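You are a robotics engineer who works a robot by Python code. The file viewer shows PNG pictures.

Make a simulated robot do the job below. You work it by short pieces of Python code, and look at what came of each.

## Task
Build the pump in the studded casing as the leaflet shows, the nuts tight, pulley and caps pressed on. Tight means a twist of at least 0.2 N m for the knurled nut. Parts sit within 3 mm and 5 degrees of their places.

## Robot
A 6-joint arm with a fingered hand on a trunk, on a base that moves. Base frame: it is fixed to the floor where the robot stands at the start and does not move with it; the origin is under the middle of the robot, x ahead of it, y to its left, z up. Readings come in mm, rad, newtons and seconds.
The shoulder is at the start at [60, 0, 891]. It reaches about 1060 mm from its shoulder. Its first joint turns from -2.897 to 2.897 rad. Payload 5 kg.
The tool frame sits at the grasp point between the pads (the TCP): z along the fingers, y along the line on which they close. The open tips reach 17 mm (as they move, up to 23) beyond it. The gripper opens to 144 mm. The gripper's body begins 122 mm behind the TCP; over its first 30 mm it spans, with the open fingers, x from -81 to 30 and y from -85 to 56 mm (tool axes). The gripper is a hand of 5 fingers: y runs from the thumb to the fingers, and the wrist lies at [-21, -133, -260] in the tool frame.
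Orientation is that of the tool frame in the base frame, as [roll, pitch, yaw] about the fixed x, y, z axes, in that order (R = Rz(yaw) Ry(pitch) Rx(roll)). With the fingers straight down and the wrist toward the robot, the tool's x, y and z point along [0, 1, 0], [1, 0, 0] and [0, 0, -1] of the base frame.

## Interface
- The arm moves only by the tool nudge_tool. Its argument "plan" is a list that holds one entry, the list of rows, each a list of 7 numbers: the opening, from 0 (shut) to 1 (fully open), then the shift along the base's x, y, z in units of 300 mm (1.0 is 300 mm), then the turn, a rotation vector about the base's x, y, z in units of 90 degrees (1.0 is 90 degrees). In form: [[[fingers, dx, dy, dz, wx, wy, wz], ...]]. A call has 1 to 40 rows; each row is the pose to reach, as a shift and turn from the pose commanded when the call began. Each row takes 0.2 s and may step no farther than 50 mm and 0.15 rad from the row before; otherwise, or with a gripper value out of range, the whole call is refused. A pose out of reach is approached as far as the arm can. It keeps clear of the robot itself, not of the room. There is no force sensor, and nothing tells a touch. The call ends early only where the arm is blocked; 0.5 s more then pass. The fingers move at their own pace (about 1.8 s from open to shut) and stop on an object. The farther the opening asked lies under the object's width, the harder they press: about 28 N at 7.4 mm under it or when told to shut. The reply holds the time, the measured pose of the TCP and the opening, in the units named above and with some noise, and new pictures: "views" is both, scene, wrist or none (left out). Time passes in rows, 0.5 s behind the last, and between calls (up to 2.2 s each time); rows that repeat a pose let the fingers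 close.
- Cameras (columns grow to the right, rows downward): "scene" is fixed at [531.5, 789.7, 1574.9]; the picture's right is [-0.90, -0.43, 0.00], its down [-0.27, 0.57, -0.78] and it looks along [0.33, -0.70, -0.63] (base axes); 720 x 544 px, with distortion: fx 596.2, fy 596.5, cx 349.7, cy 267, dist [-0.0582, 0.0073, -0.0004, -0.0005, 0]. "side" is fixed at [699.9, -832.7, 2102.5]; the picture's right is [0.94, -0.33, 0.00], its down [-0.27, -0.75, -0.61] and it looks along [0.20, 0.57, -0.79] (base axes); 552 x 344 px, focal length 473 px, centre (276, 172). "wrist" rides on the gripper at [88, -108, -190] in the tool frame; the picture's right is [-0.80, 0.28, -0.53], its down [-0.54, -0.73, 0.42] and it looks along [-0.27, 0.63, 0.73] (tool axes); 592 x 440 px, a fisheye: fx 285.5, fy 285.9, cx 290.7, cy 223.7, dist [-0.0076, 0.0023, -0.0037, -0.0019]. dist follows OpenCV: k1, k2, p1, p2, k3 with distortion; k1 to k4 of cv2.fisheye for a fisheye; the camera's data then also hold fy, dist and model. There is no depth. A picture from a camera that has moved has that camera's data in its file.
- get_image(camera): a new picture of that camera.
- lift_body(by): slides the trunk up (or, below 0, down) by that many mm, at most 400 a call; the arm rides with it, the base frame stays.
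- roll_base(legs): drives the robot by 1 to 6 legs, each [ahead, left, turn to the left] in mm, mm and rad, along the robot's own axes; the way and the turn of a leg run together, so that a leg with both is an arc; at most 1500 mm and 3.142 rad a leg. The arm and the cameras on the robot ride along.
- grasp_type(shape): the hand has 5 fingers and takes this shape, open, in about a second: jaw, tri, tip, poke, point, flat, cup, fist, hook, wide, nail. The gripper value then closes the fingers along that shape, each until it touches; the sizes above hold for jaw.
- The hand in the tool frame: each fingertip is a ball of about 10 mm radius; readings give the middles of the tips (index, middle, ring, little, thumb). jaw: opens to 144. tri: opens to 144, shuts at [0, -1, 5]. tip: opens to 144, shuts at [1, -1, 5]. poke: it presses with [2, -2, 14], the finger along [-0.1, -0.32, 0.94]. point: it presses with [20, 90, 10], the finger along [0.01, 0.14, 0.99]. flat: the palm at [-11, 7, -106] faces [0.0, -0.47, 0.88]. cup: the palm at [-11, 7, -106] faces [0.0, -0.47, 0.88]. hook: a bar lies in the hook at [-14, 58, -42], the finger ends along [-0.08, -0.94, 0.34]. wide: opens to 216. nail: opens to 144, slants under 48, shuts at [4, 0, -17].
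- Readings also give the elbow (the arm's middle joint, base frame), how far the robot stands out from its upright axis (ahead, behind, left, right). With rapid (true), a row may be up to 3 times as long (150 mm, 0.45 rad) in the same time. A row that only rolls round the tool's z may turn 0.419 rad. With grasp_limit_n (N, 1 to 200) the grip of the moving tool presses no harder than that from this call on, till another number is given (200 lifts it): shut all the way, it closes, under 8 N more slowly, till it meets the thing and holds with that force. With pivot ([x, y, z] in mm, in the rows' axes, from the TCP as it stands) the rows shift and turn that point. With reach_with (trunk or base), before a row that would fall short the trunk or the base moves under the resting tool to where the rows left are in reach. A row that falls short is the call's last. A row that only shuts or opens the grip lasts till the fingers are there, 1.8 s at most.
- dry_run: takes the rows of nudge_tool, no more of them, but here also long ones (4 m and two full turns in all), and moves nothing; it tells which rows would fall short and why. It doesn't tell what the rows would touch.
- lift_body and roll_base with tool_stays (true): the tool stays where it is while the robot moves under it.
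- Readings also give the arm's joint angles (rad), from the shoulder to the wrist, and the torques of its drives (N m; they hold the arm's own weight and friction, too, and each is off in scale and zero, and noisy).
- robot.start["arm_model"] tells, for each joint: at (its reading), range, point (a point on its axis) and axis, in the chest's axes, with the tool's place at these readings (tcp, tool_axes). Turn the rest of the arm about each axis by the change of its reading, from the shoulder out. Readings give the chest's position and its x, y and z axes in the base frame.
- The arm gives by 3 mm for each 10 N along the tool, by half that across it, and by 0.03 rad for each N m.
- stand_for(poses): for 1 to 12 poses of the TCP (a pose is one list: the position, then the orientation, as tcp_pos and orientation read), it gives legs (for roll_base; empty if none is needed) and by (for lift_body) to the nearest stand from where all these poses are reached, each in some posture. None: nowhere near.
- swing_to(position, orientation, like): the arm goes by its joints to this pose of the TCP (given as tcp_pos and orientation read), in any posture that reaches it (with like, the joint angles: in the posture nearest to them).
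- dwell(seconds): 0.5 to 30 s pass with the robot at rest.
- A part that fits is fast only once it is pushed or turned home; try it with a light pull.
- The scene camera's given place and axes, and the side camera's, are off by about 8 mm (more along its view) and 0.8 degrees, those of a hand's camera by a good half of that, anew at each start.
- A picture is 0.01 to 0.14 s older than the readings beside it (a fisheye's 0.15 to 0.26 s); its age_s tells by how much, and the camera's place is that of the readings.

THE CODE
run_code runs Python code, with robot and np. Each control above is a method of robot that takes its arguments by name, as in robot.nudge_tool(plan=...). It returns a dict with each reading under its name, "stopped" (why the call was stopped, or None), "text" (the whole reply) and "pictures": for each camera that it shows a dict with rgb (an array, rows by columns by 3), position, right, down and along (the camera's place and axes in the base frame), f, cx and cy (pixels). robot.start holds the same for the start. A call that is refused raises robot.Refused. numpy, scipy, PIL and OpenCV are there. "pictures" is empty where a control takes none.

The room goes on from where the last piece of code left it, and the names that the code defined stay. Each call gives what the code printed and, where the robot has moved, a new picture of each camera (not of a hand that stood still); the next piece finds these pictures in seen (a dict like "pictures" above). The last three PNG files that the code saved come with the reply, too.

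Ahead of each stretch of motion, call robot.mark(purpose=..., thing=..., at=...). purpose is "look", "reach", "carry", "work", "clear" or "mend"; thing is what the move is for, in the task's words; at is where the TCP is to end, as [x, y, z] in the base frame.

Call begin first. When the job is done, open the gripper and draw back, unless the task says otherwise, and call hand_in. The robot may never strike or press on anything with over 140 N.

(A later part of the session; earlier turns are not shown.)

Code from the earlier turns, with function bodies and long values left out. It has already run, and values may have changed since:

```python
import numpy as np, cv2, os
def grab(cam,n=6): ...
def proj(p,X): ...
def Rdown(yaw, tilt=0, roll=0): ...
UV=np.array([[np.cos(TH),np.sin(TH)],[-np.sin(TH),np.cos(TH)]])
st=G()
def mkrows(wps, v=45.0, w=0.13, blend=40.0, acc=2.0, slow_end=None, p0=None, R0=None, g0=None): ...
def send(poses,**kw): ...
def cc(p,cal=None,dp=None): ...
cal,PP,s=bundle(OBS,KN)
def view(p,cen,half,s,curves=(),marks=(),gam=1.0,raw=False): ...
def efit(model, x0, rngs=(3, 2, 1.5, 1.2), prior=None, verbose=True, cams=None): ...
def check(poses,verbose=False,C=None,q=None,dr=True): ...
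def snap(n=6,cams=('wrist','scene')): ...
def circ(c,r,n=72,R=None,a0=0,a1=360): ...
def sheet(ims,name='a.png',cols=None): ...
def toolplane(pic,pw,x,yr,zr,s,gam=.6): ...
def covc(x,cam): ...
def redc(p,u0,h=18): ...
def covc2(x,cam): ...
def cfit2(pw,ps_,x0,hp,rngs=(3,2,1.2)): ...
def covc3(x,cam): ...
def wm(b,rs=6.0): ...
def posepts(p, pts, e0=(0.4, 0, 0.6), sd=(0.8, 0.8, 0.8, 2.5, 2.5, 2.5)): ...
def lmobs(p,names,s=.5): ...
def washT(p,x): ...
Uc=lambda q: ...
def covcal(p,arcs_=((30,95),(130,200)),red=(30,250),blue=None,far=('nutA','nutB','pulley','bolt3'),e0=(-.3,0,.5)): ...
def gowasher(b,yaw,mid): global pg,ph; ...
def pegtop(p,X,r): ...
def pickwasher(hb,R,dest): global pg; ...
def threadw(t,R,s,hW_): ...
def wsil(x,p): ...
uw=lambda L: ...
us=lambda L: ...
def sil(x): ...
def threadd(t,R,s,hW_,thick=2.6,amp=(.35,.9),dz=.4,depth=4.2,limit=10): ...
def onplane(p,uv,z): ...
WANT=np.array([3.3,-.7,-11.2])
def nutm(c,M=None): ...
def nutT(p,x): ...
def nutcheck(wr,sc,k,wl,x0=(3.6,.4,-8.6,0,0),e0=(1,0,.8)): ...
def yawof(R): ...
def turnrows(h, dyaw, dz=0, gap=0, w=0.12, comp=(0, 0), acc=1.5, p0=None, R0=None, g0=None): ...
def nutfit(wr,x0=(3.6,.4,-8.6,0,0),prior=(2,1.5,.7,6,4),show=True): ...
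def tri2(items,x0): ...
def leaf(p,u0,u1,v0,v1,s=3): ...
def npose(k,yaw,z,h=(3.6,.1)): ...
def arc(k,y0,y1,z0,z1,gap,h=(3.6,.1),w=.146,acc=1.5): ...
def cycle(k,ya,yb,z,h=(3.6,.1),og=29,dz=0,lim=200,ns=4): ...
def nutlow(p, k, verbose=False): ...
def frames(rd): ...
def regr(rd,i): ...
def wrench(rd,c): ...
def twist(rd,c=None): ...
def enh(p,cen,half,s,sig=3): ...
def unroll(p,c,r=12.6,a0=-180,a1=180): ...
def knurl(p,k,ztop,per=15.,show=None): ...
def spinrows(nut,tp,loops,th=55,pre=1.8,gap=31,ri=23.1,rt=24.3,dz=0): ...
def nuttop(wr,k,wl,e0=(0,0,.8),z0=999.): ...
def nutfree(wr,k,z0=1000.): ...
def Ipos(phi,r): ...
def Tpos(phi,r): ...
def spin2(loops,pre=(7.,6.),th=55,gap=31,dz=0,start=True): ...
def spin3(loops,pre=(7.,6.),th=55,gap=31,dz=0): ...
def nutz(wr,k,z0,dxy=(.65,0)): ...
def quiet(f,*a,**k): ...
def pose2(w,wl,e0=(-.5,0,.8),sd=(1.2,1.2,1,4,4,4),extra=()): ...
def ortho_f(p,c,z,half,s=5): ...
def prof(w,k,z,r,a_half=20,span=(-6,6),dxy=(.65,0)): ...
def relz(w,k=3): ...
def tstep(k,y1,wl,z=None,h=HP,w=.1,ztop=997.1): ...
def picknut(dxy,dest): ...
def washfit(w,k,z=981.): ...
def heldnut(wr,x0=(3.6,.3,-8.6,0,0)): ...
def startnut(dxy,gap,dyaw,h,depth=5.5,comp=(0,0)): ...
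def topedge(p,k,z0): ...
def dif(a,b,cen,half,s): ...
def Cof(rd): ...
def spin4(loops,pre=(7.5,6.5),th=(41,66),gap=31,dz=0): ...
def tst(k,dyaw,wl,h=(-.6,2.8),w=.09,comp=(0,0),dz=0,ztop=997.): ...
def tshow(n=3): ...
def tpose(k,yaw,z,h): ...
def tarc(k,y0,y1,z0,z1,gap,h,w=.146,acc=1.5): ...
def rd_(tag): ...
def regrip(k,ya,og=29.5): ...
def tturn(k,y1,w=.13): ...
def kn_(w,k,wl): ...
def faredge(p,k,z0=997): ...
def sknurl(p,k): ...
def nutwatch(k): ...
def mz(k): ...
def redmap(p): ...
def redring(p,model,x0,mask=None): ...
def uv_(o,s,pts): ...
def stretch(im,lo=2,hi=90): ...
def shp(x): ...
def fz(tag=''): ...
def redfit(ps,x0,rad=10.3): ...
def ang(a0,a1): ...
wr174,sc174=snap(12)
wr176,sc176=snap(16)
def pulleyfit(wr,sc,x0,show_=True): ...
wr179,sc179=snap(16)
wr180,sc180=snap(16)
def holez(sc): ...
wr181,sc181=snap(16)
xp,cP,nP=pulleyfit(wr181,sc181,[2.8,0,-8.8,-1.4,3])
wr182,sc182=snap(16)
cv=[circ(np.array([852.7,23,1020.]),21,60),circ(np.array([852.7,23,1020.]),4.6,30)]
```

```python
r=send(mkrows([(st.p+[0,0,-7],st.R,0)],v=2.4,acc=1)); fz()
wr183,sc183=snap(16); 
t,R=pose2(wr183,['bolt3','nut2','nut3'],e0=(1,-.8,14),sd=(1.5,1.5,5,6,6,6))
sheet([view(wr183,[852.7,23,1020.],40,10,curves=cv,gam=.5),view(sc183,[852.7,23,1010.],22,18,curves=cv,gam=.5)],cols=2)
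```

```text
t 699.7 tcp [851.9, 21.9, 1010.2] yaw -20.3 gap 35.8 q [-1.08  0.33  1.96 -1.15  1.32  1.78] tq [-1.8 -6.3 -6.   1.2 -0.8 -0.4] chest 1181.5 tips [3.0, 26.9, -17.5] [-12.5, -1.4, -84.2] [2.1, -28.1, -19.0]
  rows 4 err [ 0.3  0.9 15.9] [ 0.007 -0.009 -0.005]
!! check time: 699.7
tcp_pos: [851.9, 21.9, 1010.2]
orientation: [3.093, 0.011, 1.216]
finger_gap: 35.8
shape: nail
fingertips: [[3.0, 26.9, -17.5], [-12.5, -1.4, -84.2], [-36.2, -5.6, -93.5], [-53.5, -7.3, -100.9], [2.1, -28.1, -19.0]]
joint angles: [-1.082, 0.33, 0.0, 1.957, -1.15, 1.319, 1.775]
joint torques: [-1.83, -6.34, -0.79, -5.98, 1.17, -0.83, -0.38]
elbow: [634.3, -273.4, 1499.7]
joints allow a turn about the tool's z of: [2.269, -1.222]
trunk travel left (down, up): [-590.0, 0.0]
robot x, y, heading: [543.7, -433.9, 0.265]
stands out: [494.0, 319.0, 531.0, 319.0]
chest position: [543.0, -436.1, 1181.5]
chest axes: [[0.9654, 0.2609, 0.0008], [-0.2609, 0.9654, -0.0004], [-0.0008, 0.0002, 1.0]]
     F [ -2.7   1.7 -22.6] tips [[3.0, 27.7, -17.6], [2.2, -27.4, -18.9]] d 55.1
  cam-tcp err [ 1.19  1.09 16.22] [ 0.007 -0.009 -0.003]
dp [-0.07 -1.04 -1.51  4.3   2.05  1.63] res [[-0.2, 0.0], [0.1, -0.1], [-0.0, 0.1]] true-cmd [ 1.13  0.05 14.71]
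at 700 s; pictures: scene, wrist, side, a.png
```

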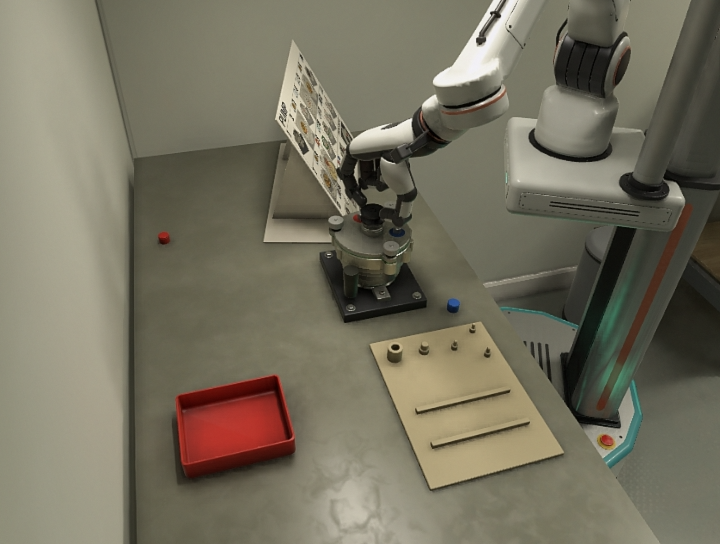

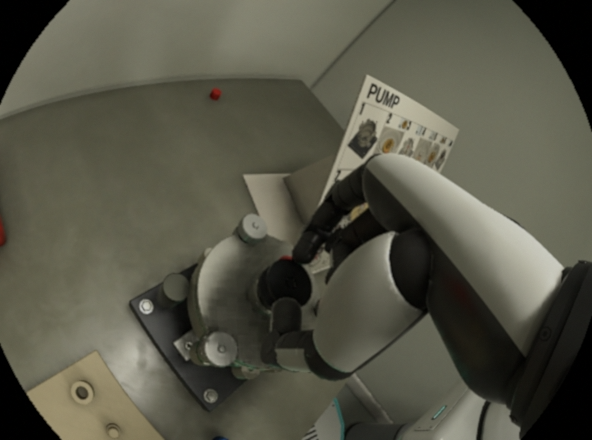

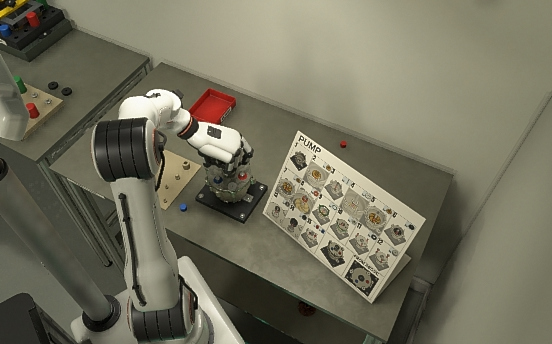

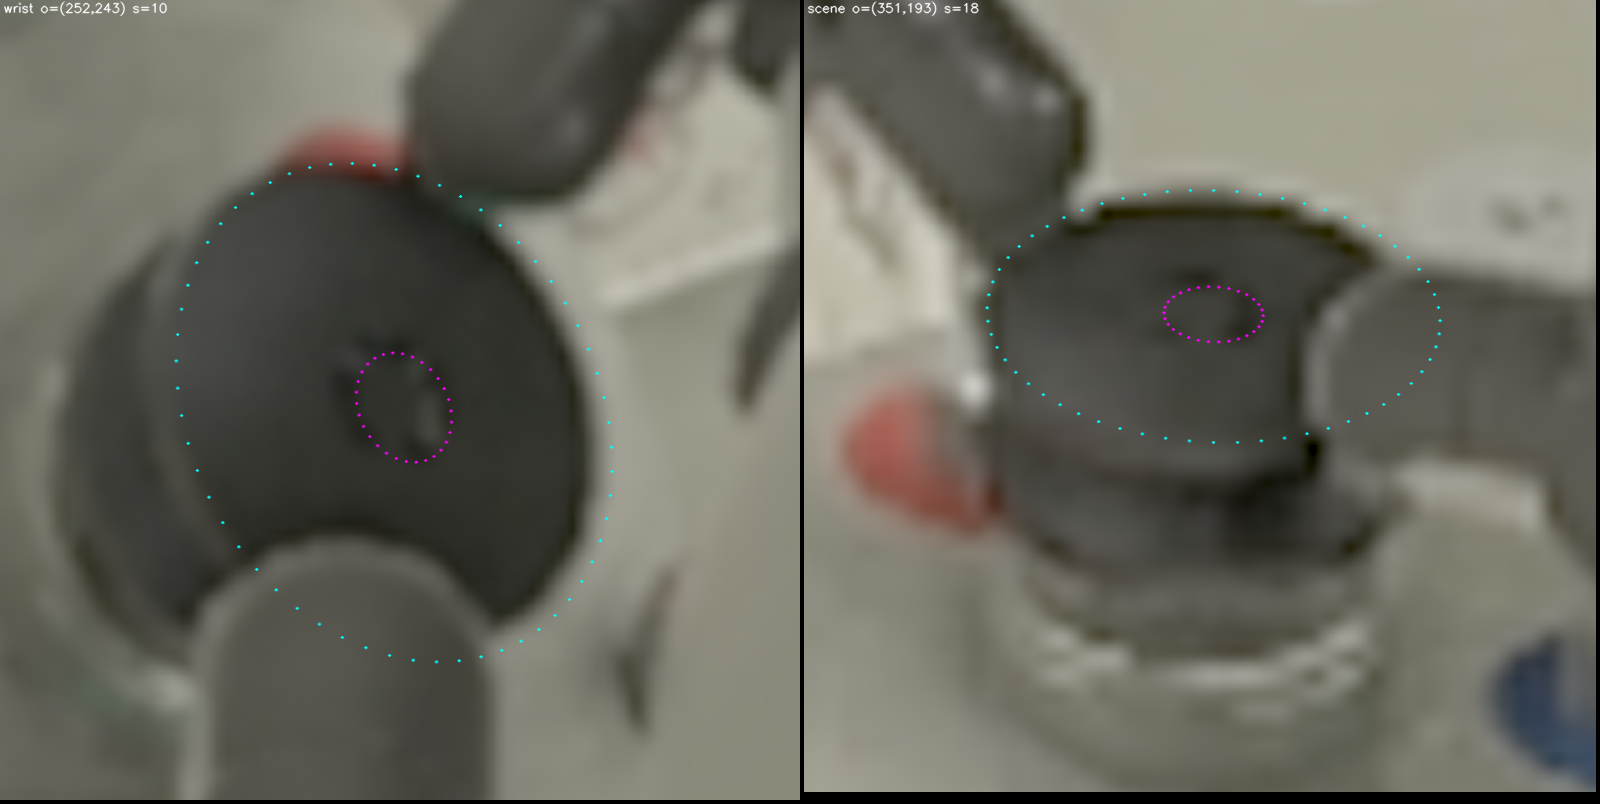

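```python
r=send(mkrows([(np.r_[st.p[:2],1016.5],st.R,0)],v=5,acc=1.2)); fz()
wr184,sc184=snap(16); 
t,R=pose2(wr184,['bolt3','nut2','nut3'],e0=(0,-.8,-1),sd=(1.5,1.5,4,6,6,6))
sheet([view(wr184,[852.7,23,1020.],40,10,curves=cv,gam=.5),view(sc184,[852.7,23,1010.],22,18,curves=cv,gam=.5)],cols=2)
```

```text
t 701.3 tcp [852.1, 20.6, 1017.0] yaw -20.2 gap 31.8 q [-1.08  0.31  1.95 -1.14  1.34  1.74] tq [  0.  -16.3 -17.4  -1.9   0.3   0. ] chest 1180.1 tips [3.2, 26.5, -15.0] [-12.5, -1.8, -85.1] [3.5, -28.5, -17.1]
  rows 6 err [ 0.5 -0.4  0.5] [-0.004  0.    -0.003]
     F [ 0.3 -0.1  1.4] tips [[3.1, 27.6, -15.4], [3.1, -27.7, -17.8]] d 55.4
  cam-tcp err [ 1.58 -0.37  0.41] [-0.003  0.    -0.002]
dp [-0.44 -0.72 -0.82  1.94 -0.41 -0.2 ] res [[-0.1, -0.1], [0.1, -0.0], [-0.0, 0.1]] true-cmd [ 1.14 -1.09 -0.41]
at 701 s; pictures: scene, wrist, side, a.png
```

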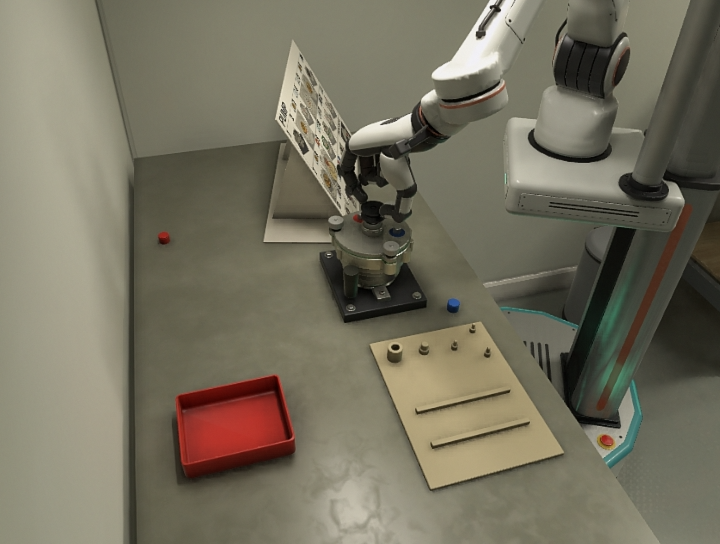

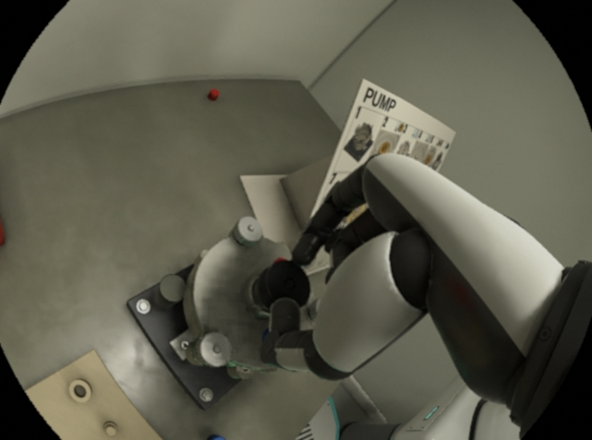

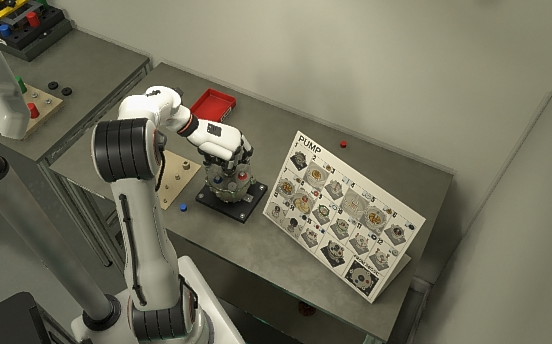

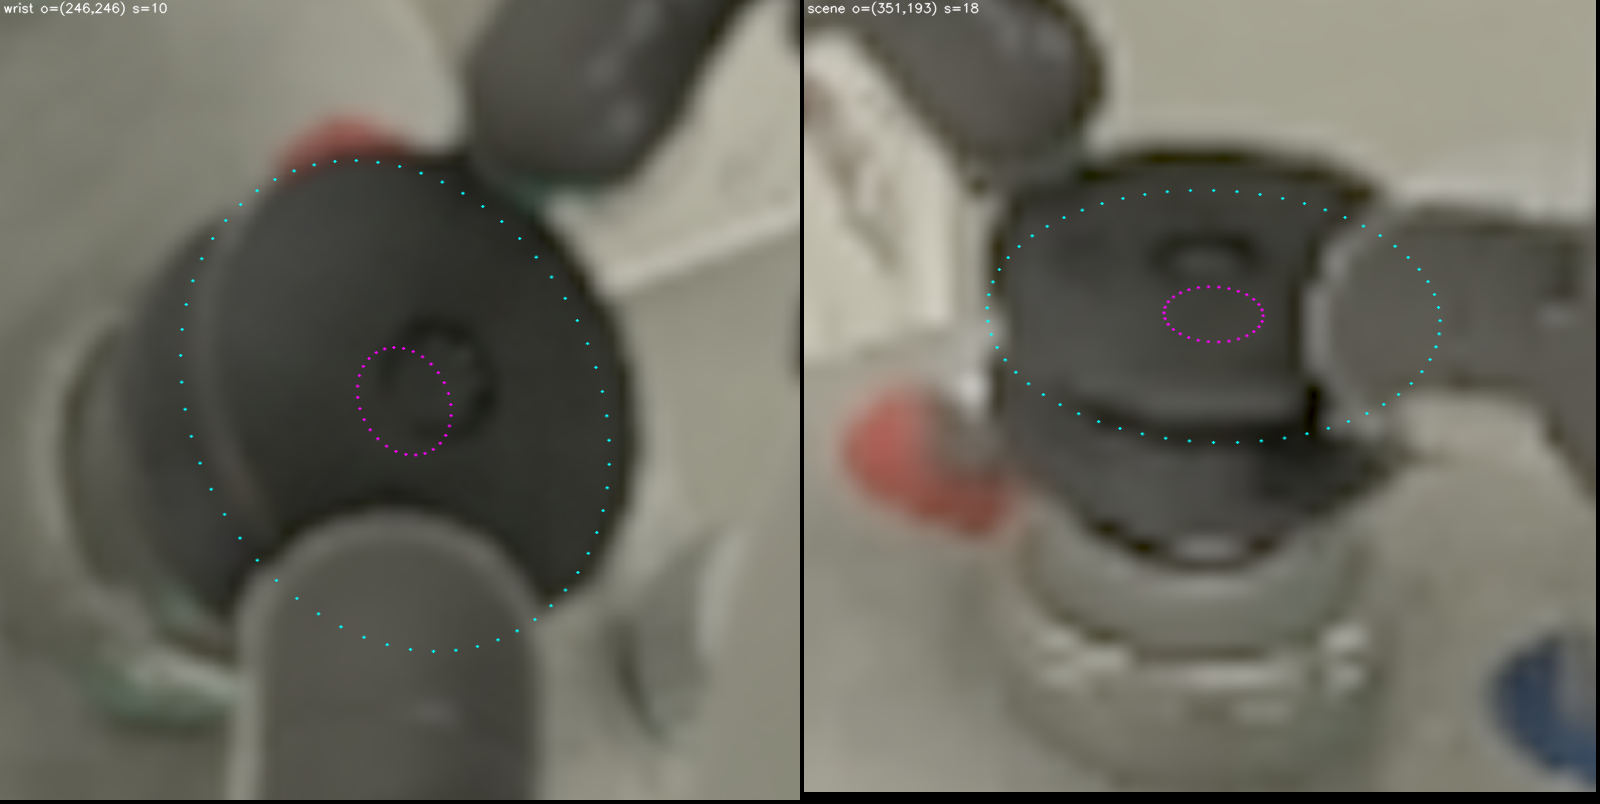

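```python
r=send(mkrows([(np.r_[st.p[:2],1008.0],st.R,0)],v=2,acc=1.2)); fz()
wr185,sc185=snap(16); 
t,R=pose2(wr185,['bolt3','nut2','nut3'],e0=(0,-.8,3),sd=(1.5,1.5,4,6,6,6))
sheet([view(wr185,[852.7,23,1020.],40,10,curves=cv,gam=.5),view(sc185,[852.7,23,1010.],22,18,curves=cv,gam=.5),view(sc181,[852.7,23,1010.],22,18,curves=cv,gam=.5),view(sc182,[852.7,23,1010.],22,18,curves=cv,gam=.5)],cols=2)
def topedge(sc):
    x=efit(lambda x:[dict(p=sc,P=circ(np.array([852.7,23,x[0]]),21,30,None,-150,-75),ming=3.)],[1020.],(3,2,1.5),verbose=False); return x[0].round(2)
print([topedge(s_) for s_ in (sc180,sc181,sc182,sc183,sc185)])
```

```text
t 703.0 tcp [853.7, 20.7, 1012.1] yaw -20.1 gap 32.4 q [-1.08  0.32  1.96 -1.14  1.33  1.75] tq [  0.  -13.3 -13.2  -0.9   0.   -0.1] chest 1180.2 tips [3.2, 26.5, -15.0] [-11.8, -2.9, -84.0] [1.3, -27.1, -16.7]
  rows 6 err [ 2.1 -0.3  4.1] [-0.    -0.003 -0.002]
     F [-0.4  0.1 -6.4] tips [[3.1, 27.5, -14.9], [2.2, -27.4, -17.2]] d 55.0
  cam-tcp err [-0.05  0.32  5.37] [ 0.    -0.002  0.   ]
dp [ 0.9  -1.   -2.15  1.27 -0.61 -2.32] res [[-0.0, -0.1], [0.0, -0.1], [0.0, 0.1]] true-cmd [ 0.85 -0.68  3.22]
[np.float64(1020.42), np.float64(1020.16), np.float64(1019.66), np.float64(1019.48), np.float64(1021.39)]
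at 703 s; pictures: scene, wrist, side, a.png
```

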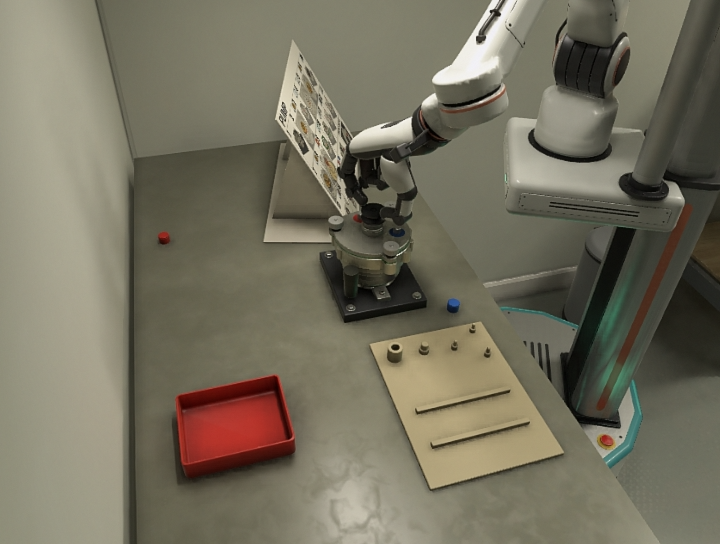

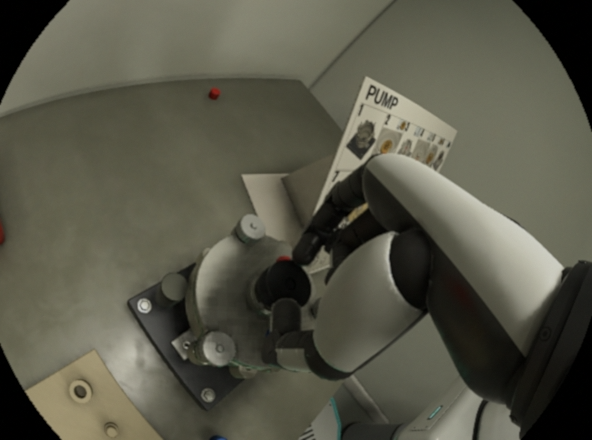

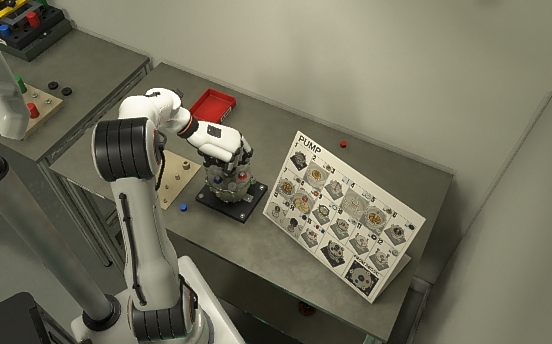

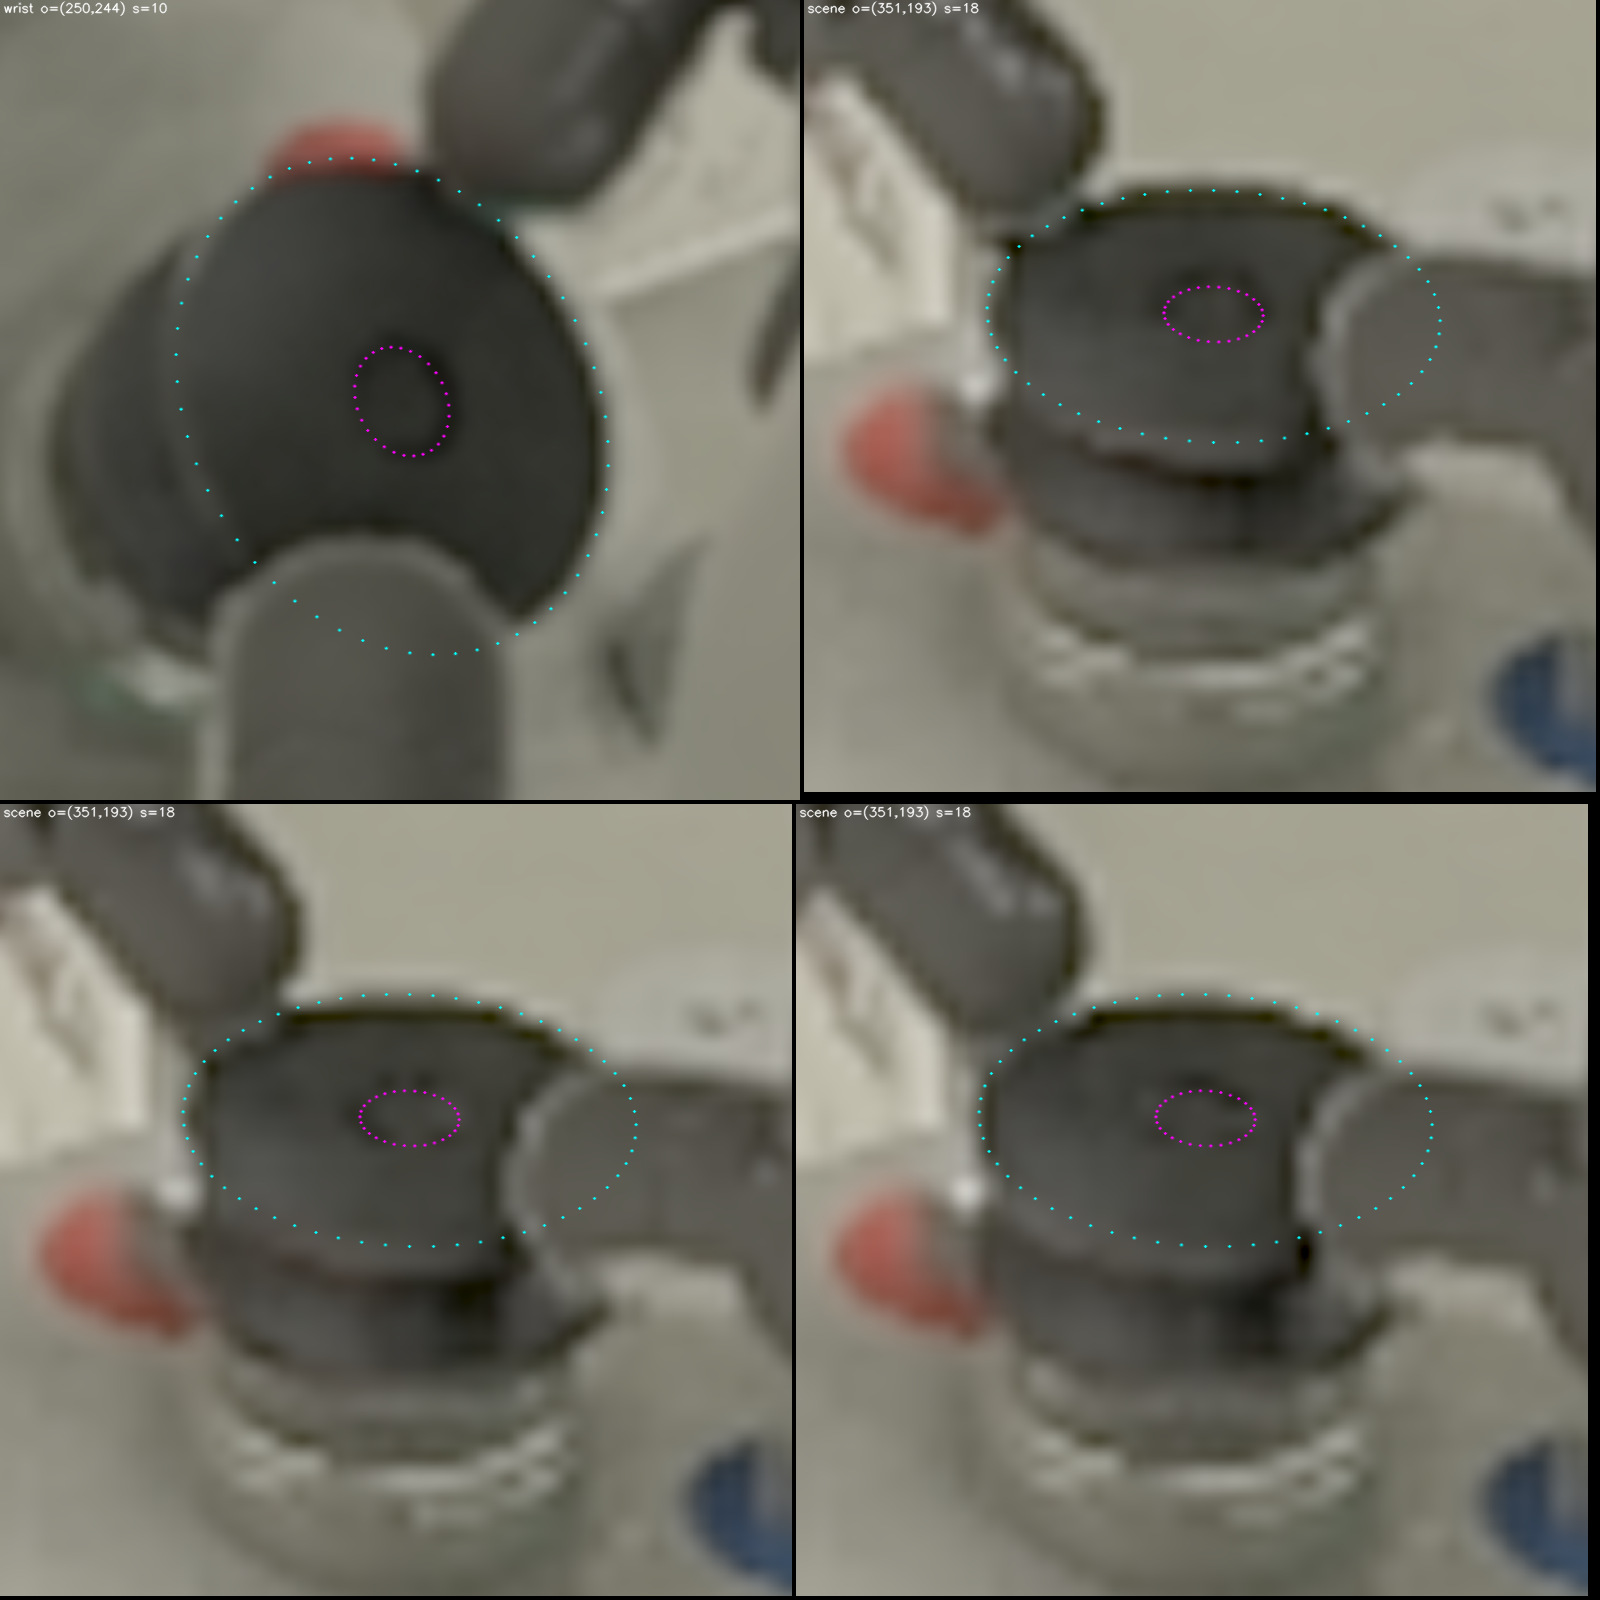

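```python
ims=[];ims2=[]
for w_,s_,z in [(wr179,sc179,1023.3),(wr180,sc180,1020.4),(wr181,sc181,1020.2),(wr182,sc182,1019.7),(wr183,sc183,1019.5),(wr184,sc184,1025.3),(wr185,sc185,1021.4)]:
    a=view(w_,np.array([289.5,284.]),11,12,gam=1).astype(np.float32); f=w_['f32']
    def st_(p,c,h,s):
        x0,y0=c[0]-h,c[1]-h; uu,vv=np.meshgrid((np.arange(2*h*s)+.5)/s-.5+x0,(np.arange(2*h*s)+.5)/s-.5+y0)
        g=cv2.remap(p['f32'].mean(-1),uu.astype(np.float32),vv.astype(np.float32),cv2.INTER_CUBIC); m=np.median(g)
        return np.repeat(np.clip(150+(g/m-1)*200,0,255).astype(np.uint8)[...,None],3,-1)
    ims.append(st_(w_,[289.5,284.],11,12)); ims2.append(st_(s_,proj(cc(s_),np.array([852.7,23,z]))[0],6,22))
sheet(ims+ims2,cols=7)
print(topedge(sc179), efit(lambda x:[dict(p=sc184,P=circ(np.array([852.7,23,x[0]]),21,30,None,-150,-75),ming=3.)],[1025.],(3,2,1.5),verbose=False))
```

```text
1023.22 [1025.701]
at 703 s; pictures: a.png
```

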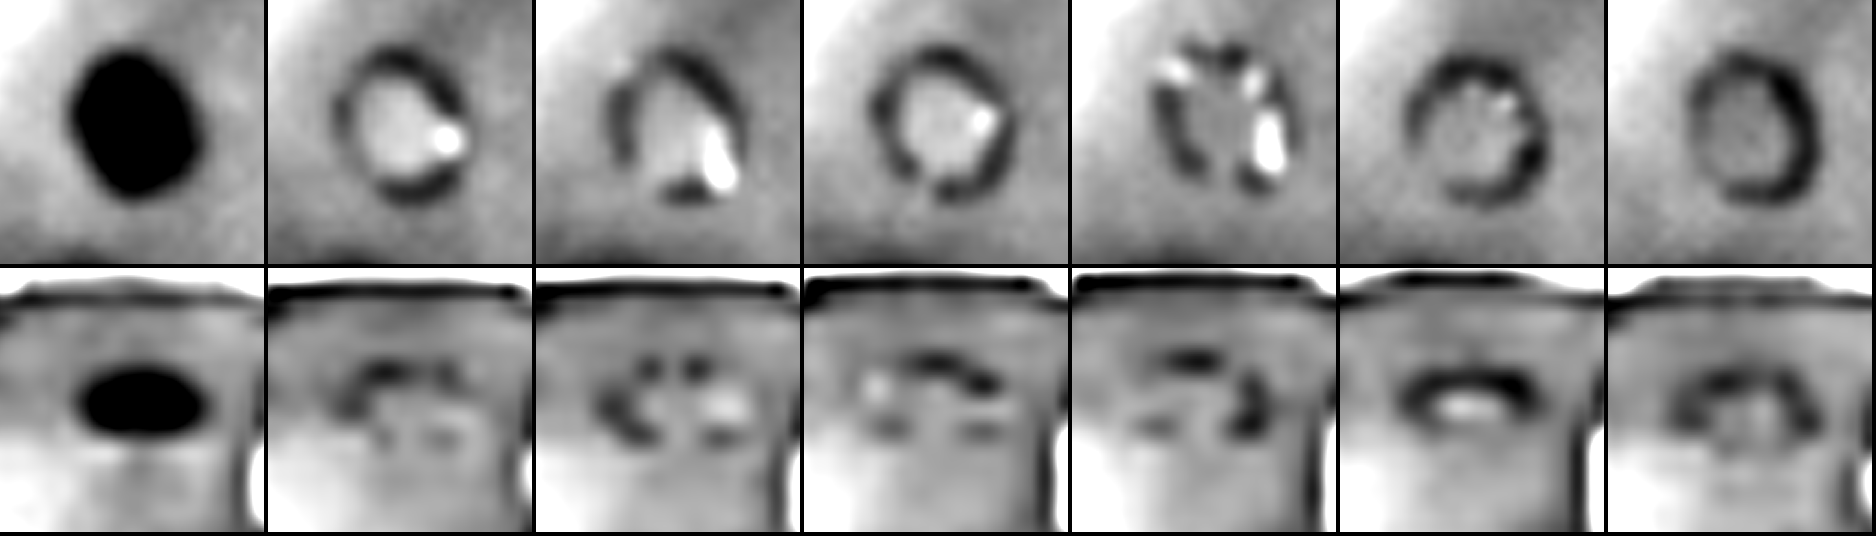

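```python
r=send(mkrows([(st.p+[-.4,0,-8.5],st.R,0)],v=2.4,acc=1)); fz()
wr186,sc186=snap(16); print(topedge(sc186))
ims=[];ims2=[]
for w_,s_,z in [(wr180,sc180,1020.4),(wr182,sc182,1019.7),(wr183,sc183,1019.5),(wr184,sc184,1025.7),(wr185,sc185,1021.4),(wr186,sc186,topedge(sc186))]:
    ims.append(st_(w_,[289.5,284.],11,12)); ims2.append(st_(s_,proj(cc(s_),np.array([852.7,23,z]))[0],6,22))
sheet(ims+ims2,cols=6)
```

```text
t 704.2 tcp [852.7, 20.9, 1010.0] yaw -20.3 gap 34.5 q [-1.08  0.33  1.96 -1.15  1.33  1.77] tq [-2.2 -8.1 -7.5  0.8 -0.5 -0.2] chest 1181.4 tips [3.3, 26.6, -16.1] [-11.8, -2.9, -84.0] [1.7, -28.5, -18.5]
  rows 5 err [ 1.5 -0.1 10.5] [ 0.007 -0.008 -0.005]
     F [ -3.    0.9 -18.1] tips [[3.2, 28.0, -16.4], [1.0, -27.6, -18.7]] d 55.7
  cam-tcp err [ 1.72  2.   12.22] [ 0.007 -0.007 -0.003]
1020.82
at 704 s; pictures: scene, wrist, side, a.png
```

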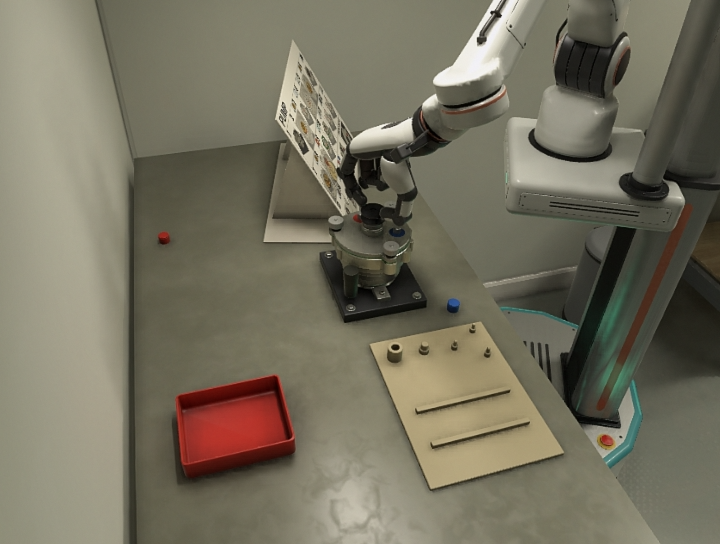

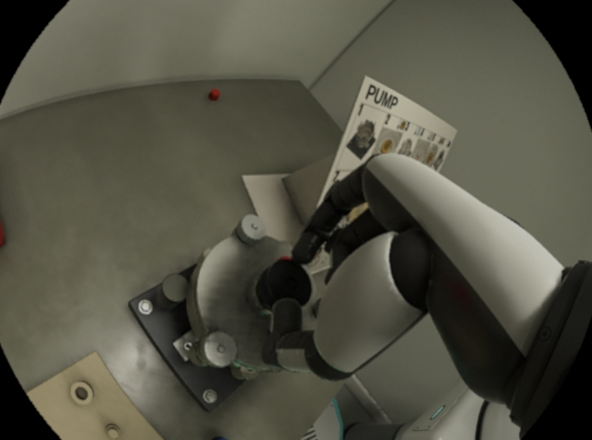

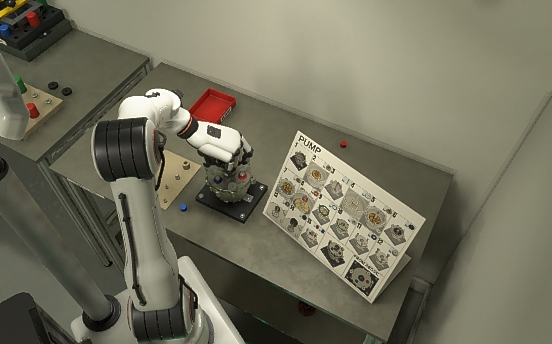

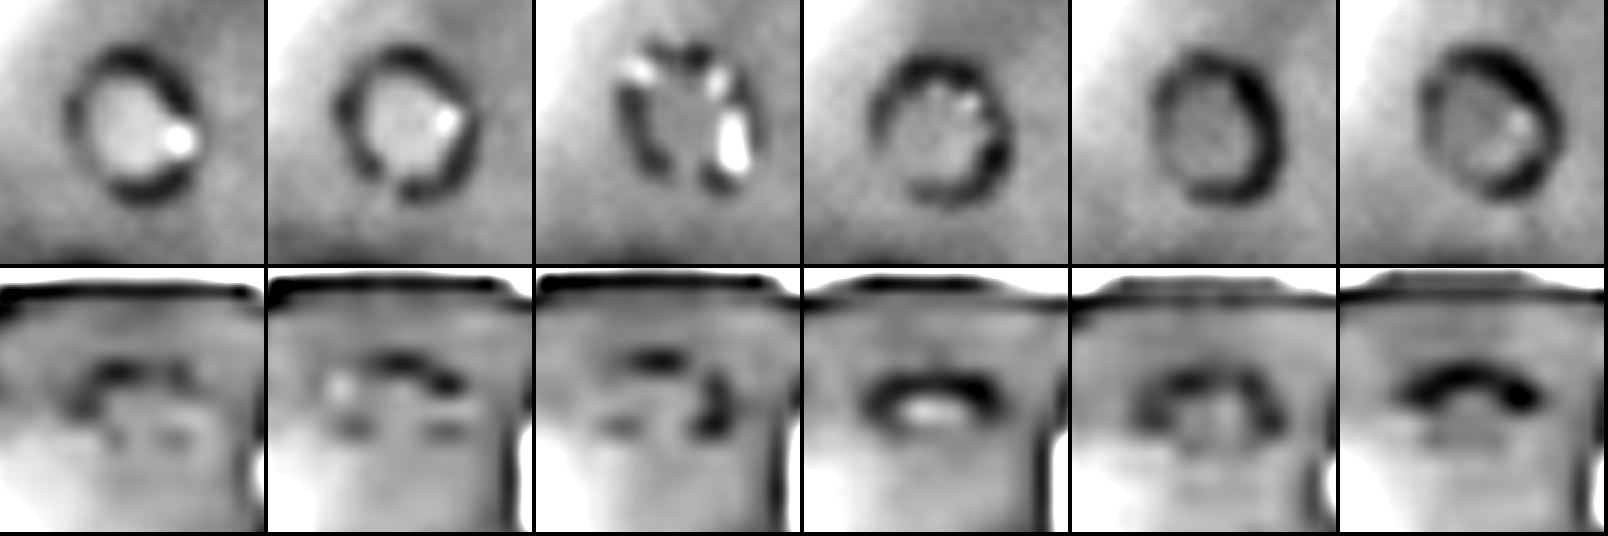

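```python
robot.mark(purpose="clear",thing="pulley",at=[float(st.p[0]),float(st.p[1]),1030.])
p1=np.r_[st.p[:2]+[.3,0],1011.5]
r=send(mkrows([(p1,st.R,0)],v=5,acc=1)+[(p1,st.R,44),(p1+[0,0,1],st.R,46),(p1+[0,0,7],st.R,46),(p1+[0,0,18],st.R,46)]); fz()
wr187,sc187=snap(16); print(topedge(sc187))
t,R=pose2(wr187,['bolt3','nut2','nut3'])
x=efit(lambda x:[dict(p=wr187,P=circ(x[:3],21,90),ming=3.),dict(p=sc187,P=circ(x[:3],21,30,None,-160,-60),ming=3.)],[852.7,23,1021.],(2.5,1.8,1.3))
cv=[circ(x,21,60),circ(x,4.6,30)]
sheet([view(wr187,x,40,10,curves=cv,gam=.5),view(sc187,[852.7,23,1010.],22,18,curves=cv,gam=.5),st_(wr187,proj(cc(wr187),x)[0],11,12),st_(sc187,proj(cc(sc187),x)[0],6,22)],cols=2)
```

```text
t 707.0 tcp [852.8, 20.9, 1028.7] yaw -20.2 gap 42.7 q [-1.08  0.29  1.94 -1.14  1.37  1.71] tq [ -0.8 -15.1 -17.3  -1.7   0.3   0. ] chest 1181.0 tips [1.5, 33.3, -14.1] [-12.0, -6.2, -67.8] [1.9, -34.5, -18.0]
  rows 8 err [ 1.3 -0.1 -0.8] [-0.001  0.    -0.003]
     F [-0.4 -0.   0. ] tips [[2.0, 33.4, -15.1], [2.0, -33.6, -18.0]] d 67.1
  cam-tcp err [3.41 0.46 0.39] [-0.002 -0.001  0.001]
1021.68
dp [-2.47 -1.67 -1.76 -1.16 -0.16 -0.82] res [[0.1, -0.2], [0.1, -0.1], [-0.2, 0.8]] true-cmd [ 0.94 -1.22 -1.36]
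fit [ 852.98   22.16 1021.23] +- [0.18 0.28 0.34] n [59, 30] med 0.107
at 707 s; pictures: scene, wrist, side, a.png
```

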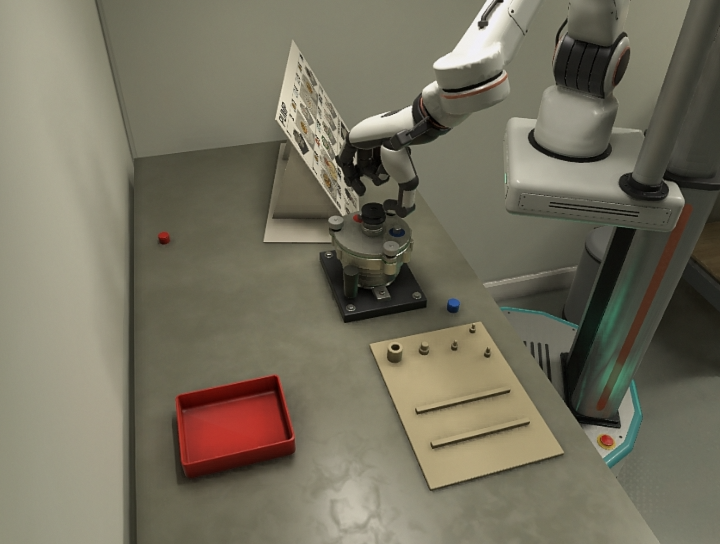

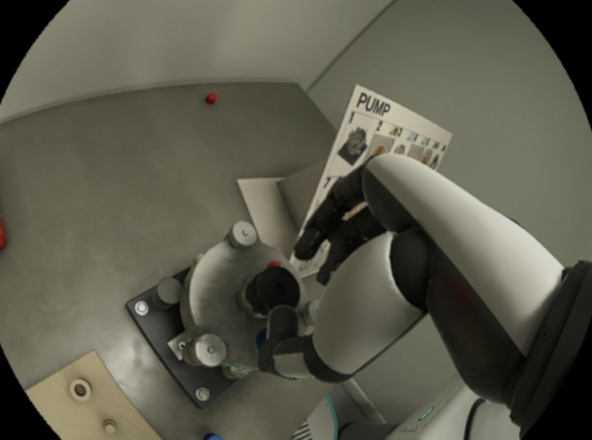

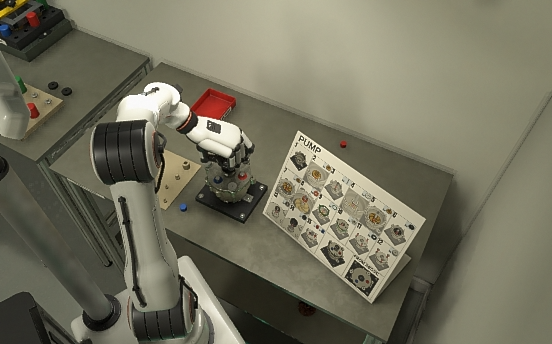

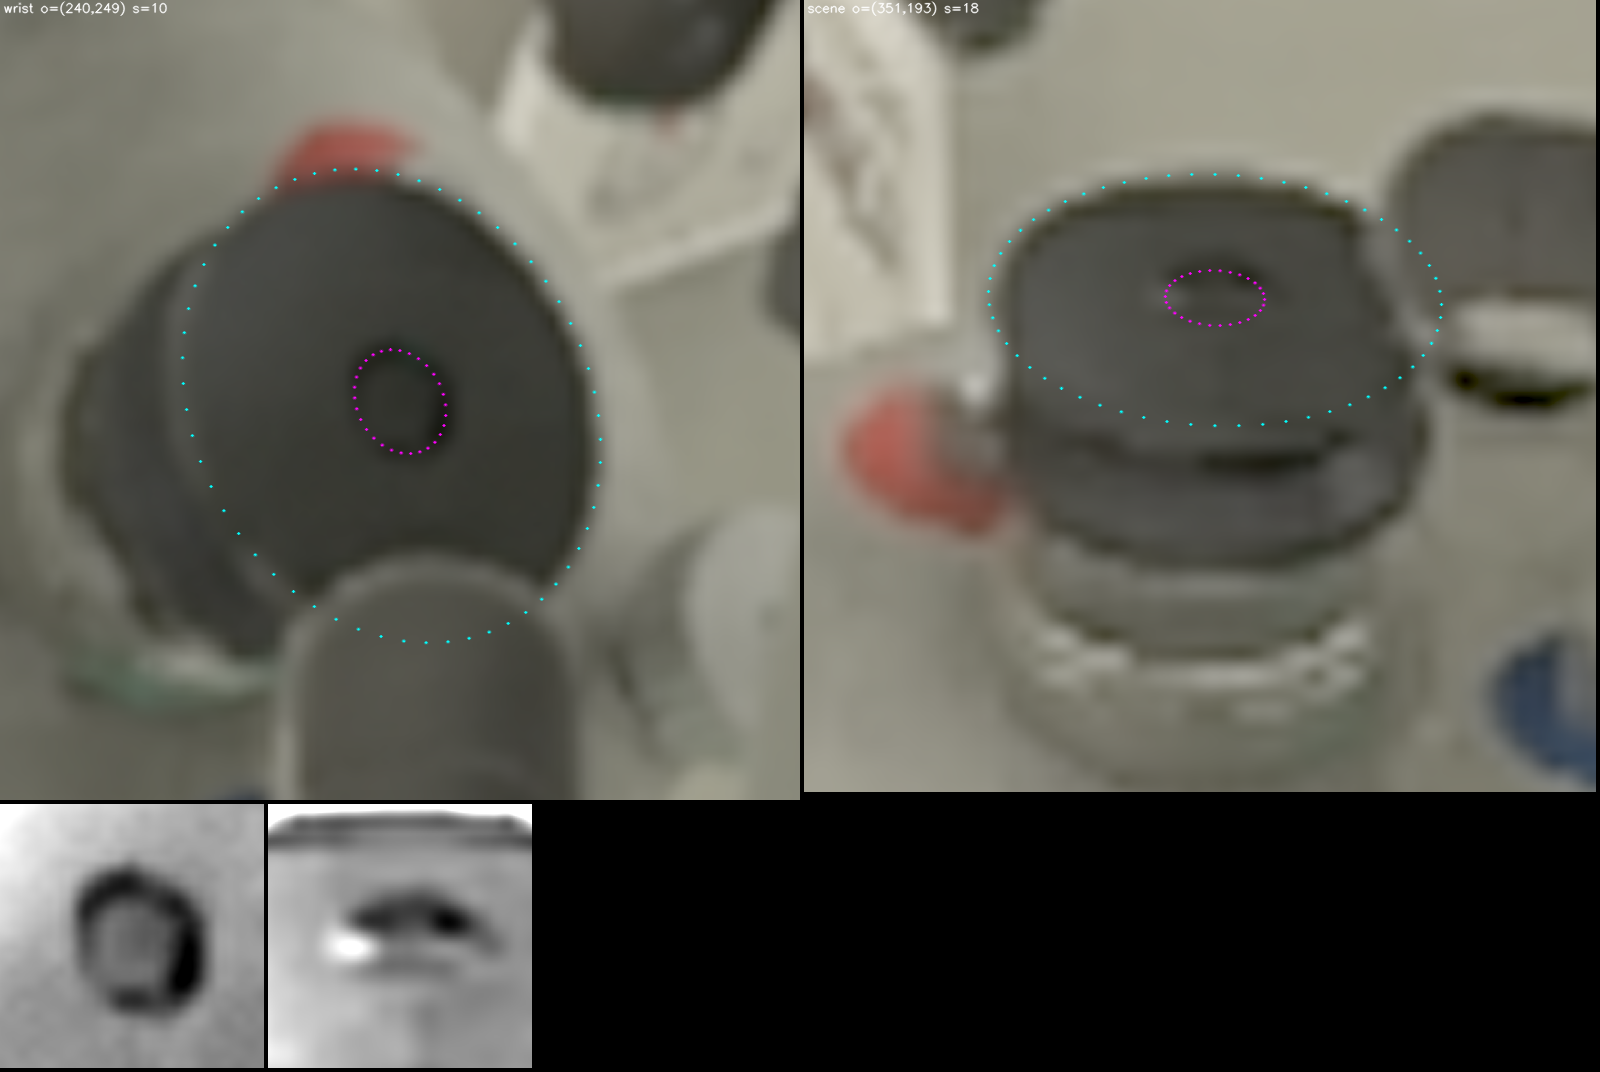

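```python
PP['pul2']=np.array([852.8,22.6,1021.4])
for yw in (-20,-15,-10,-5,0,5,10,16):
    Rg=Rdown(yw); pg=PP['red']-Rg@WANT
    print('yaw',yw)
    rows=mkrows([(st.p+[8,8,28],None,36),(np.array([1060,120,1045.]),Rg,30),(pg+[-25,0,90],Rg,29),(pg,Rg,28.5)],v=42,blend=[20,80,50],slow_end=(12,12))
    check(rows)
```

```text
yaw -20
n 17 min clear [13 32  0] max dq 0.13 min|q6| 1.24 q end [-0.52  1.37  0.    0.52 -1.02  1.24  1.07]
every row is in reach
yaw -15
n 17 min clear [15 32  1] max dq 0.12 min|q6| 1.12 q end [-0.51  1.3   0.    0.65 -0.99  1.12  1.07]
every row is in reach
yaw -10
n 17 min clear [14 32 -2] max dq 0.11 min|q6| 1.01 q end [-0.5   1.25  0.    0.74 -0.96  1.01  1.05]
every row is in reach
yaw -5
n 17 min clear [13 32 -5] max dq 0.11 min|q6| 0.91 q end [-0.48  1.21  0.    0.81 -0.93  0.91  1.01]
every row is in reach
yaw 0
n 17 min clear [12 33 -7] max dq 0.11 min|q6| 0.82 q end [-0.47  1.18  0.    0.86 -0.89  0.82  0.96]
every row is in reach
yaw 5
n 17 min clear [ 12  33 -10] max dq 0.1 min|q6| 0.73 q end [-0.46  1.16  0.    0.91 -0.84  0.73  0.89]
every row is in reach
yaw 10
n 17 min clear [ 12  34 -11] max dq 0.12 min|q6| 0.65 q end [-0.44  1.14  0.    0.94 -0.77  0.65  0.8 ]
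every row is in reach
yaw 16
n 17 min clear [ 13  34 -13] max dq 0.14 min|q6| 0.57 q end [-0.42  1.13  0.    0.97 -0.67  0.57  0.65]
every row is in reach
at 707 s; pictures: scene, wrist, side
```

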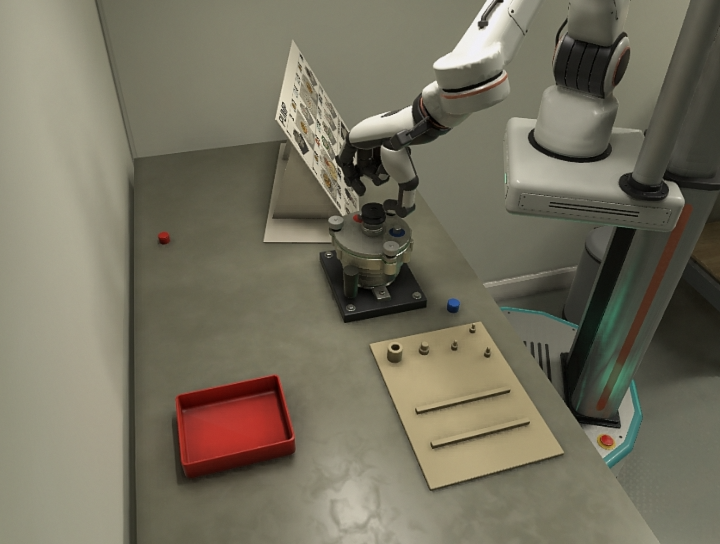

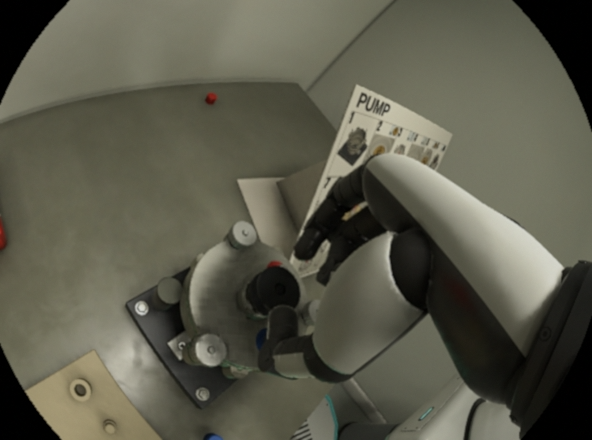

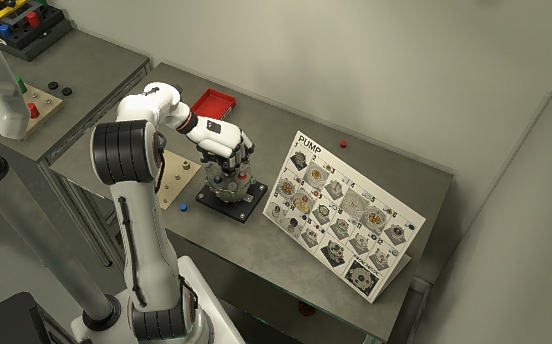

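```python
print(UV,UV[0]@PP['red'][:2],UV[1]@PP['red'][:2])
def uvp(u,v,z): return np.r_[u*UV[0]+v*UV[1],z]
v0=UV[1]@PP['red'][:2]
def ln(u,z,a=-200,b=300): return np.array([uvp(u,v0+d,z) for d in np.linspace(a,b,40)])
cvs=[ln(1072,861),ln(1092,861),ln(1112,861)]
sd_=grab('side',8)
sheet([view(sc187,PP['red'],(60,90),5,curves=cvs,gam=.8),view(wr174,PP['red'],(90,55),6,curves=cvs,gam=.8),view(sd_,PP['red'],(60,40),7,curves=cvs,gam=.8),toolplane(sc176,wr176,3,(-100,110),(-110,10),5)],cols=2)
```

```text
[[ 0.755  0.656]
 [-0.656  0.755]] 1020.3766325907283 -766.1201638922358
at 707 s; pictures: a.png
```

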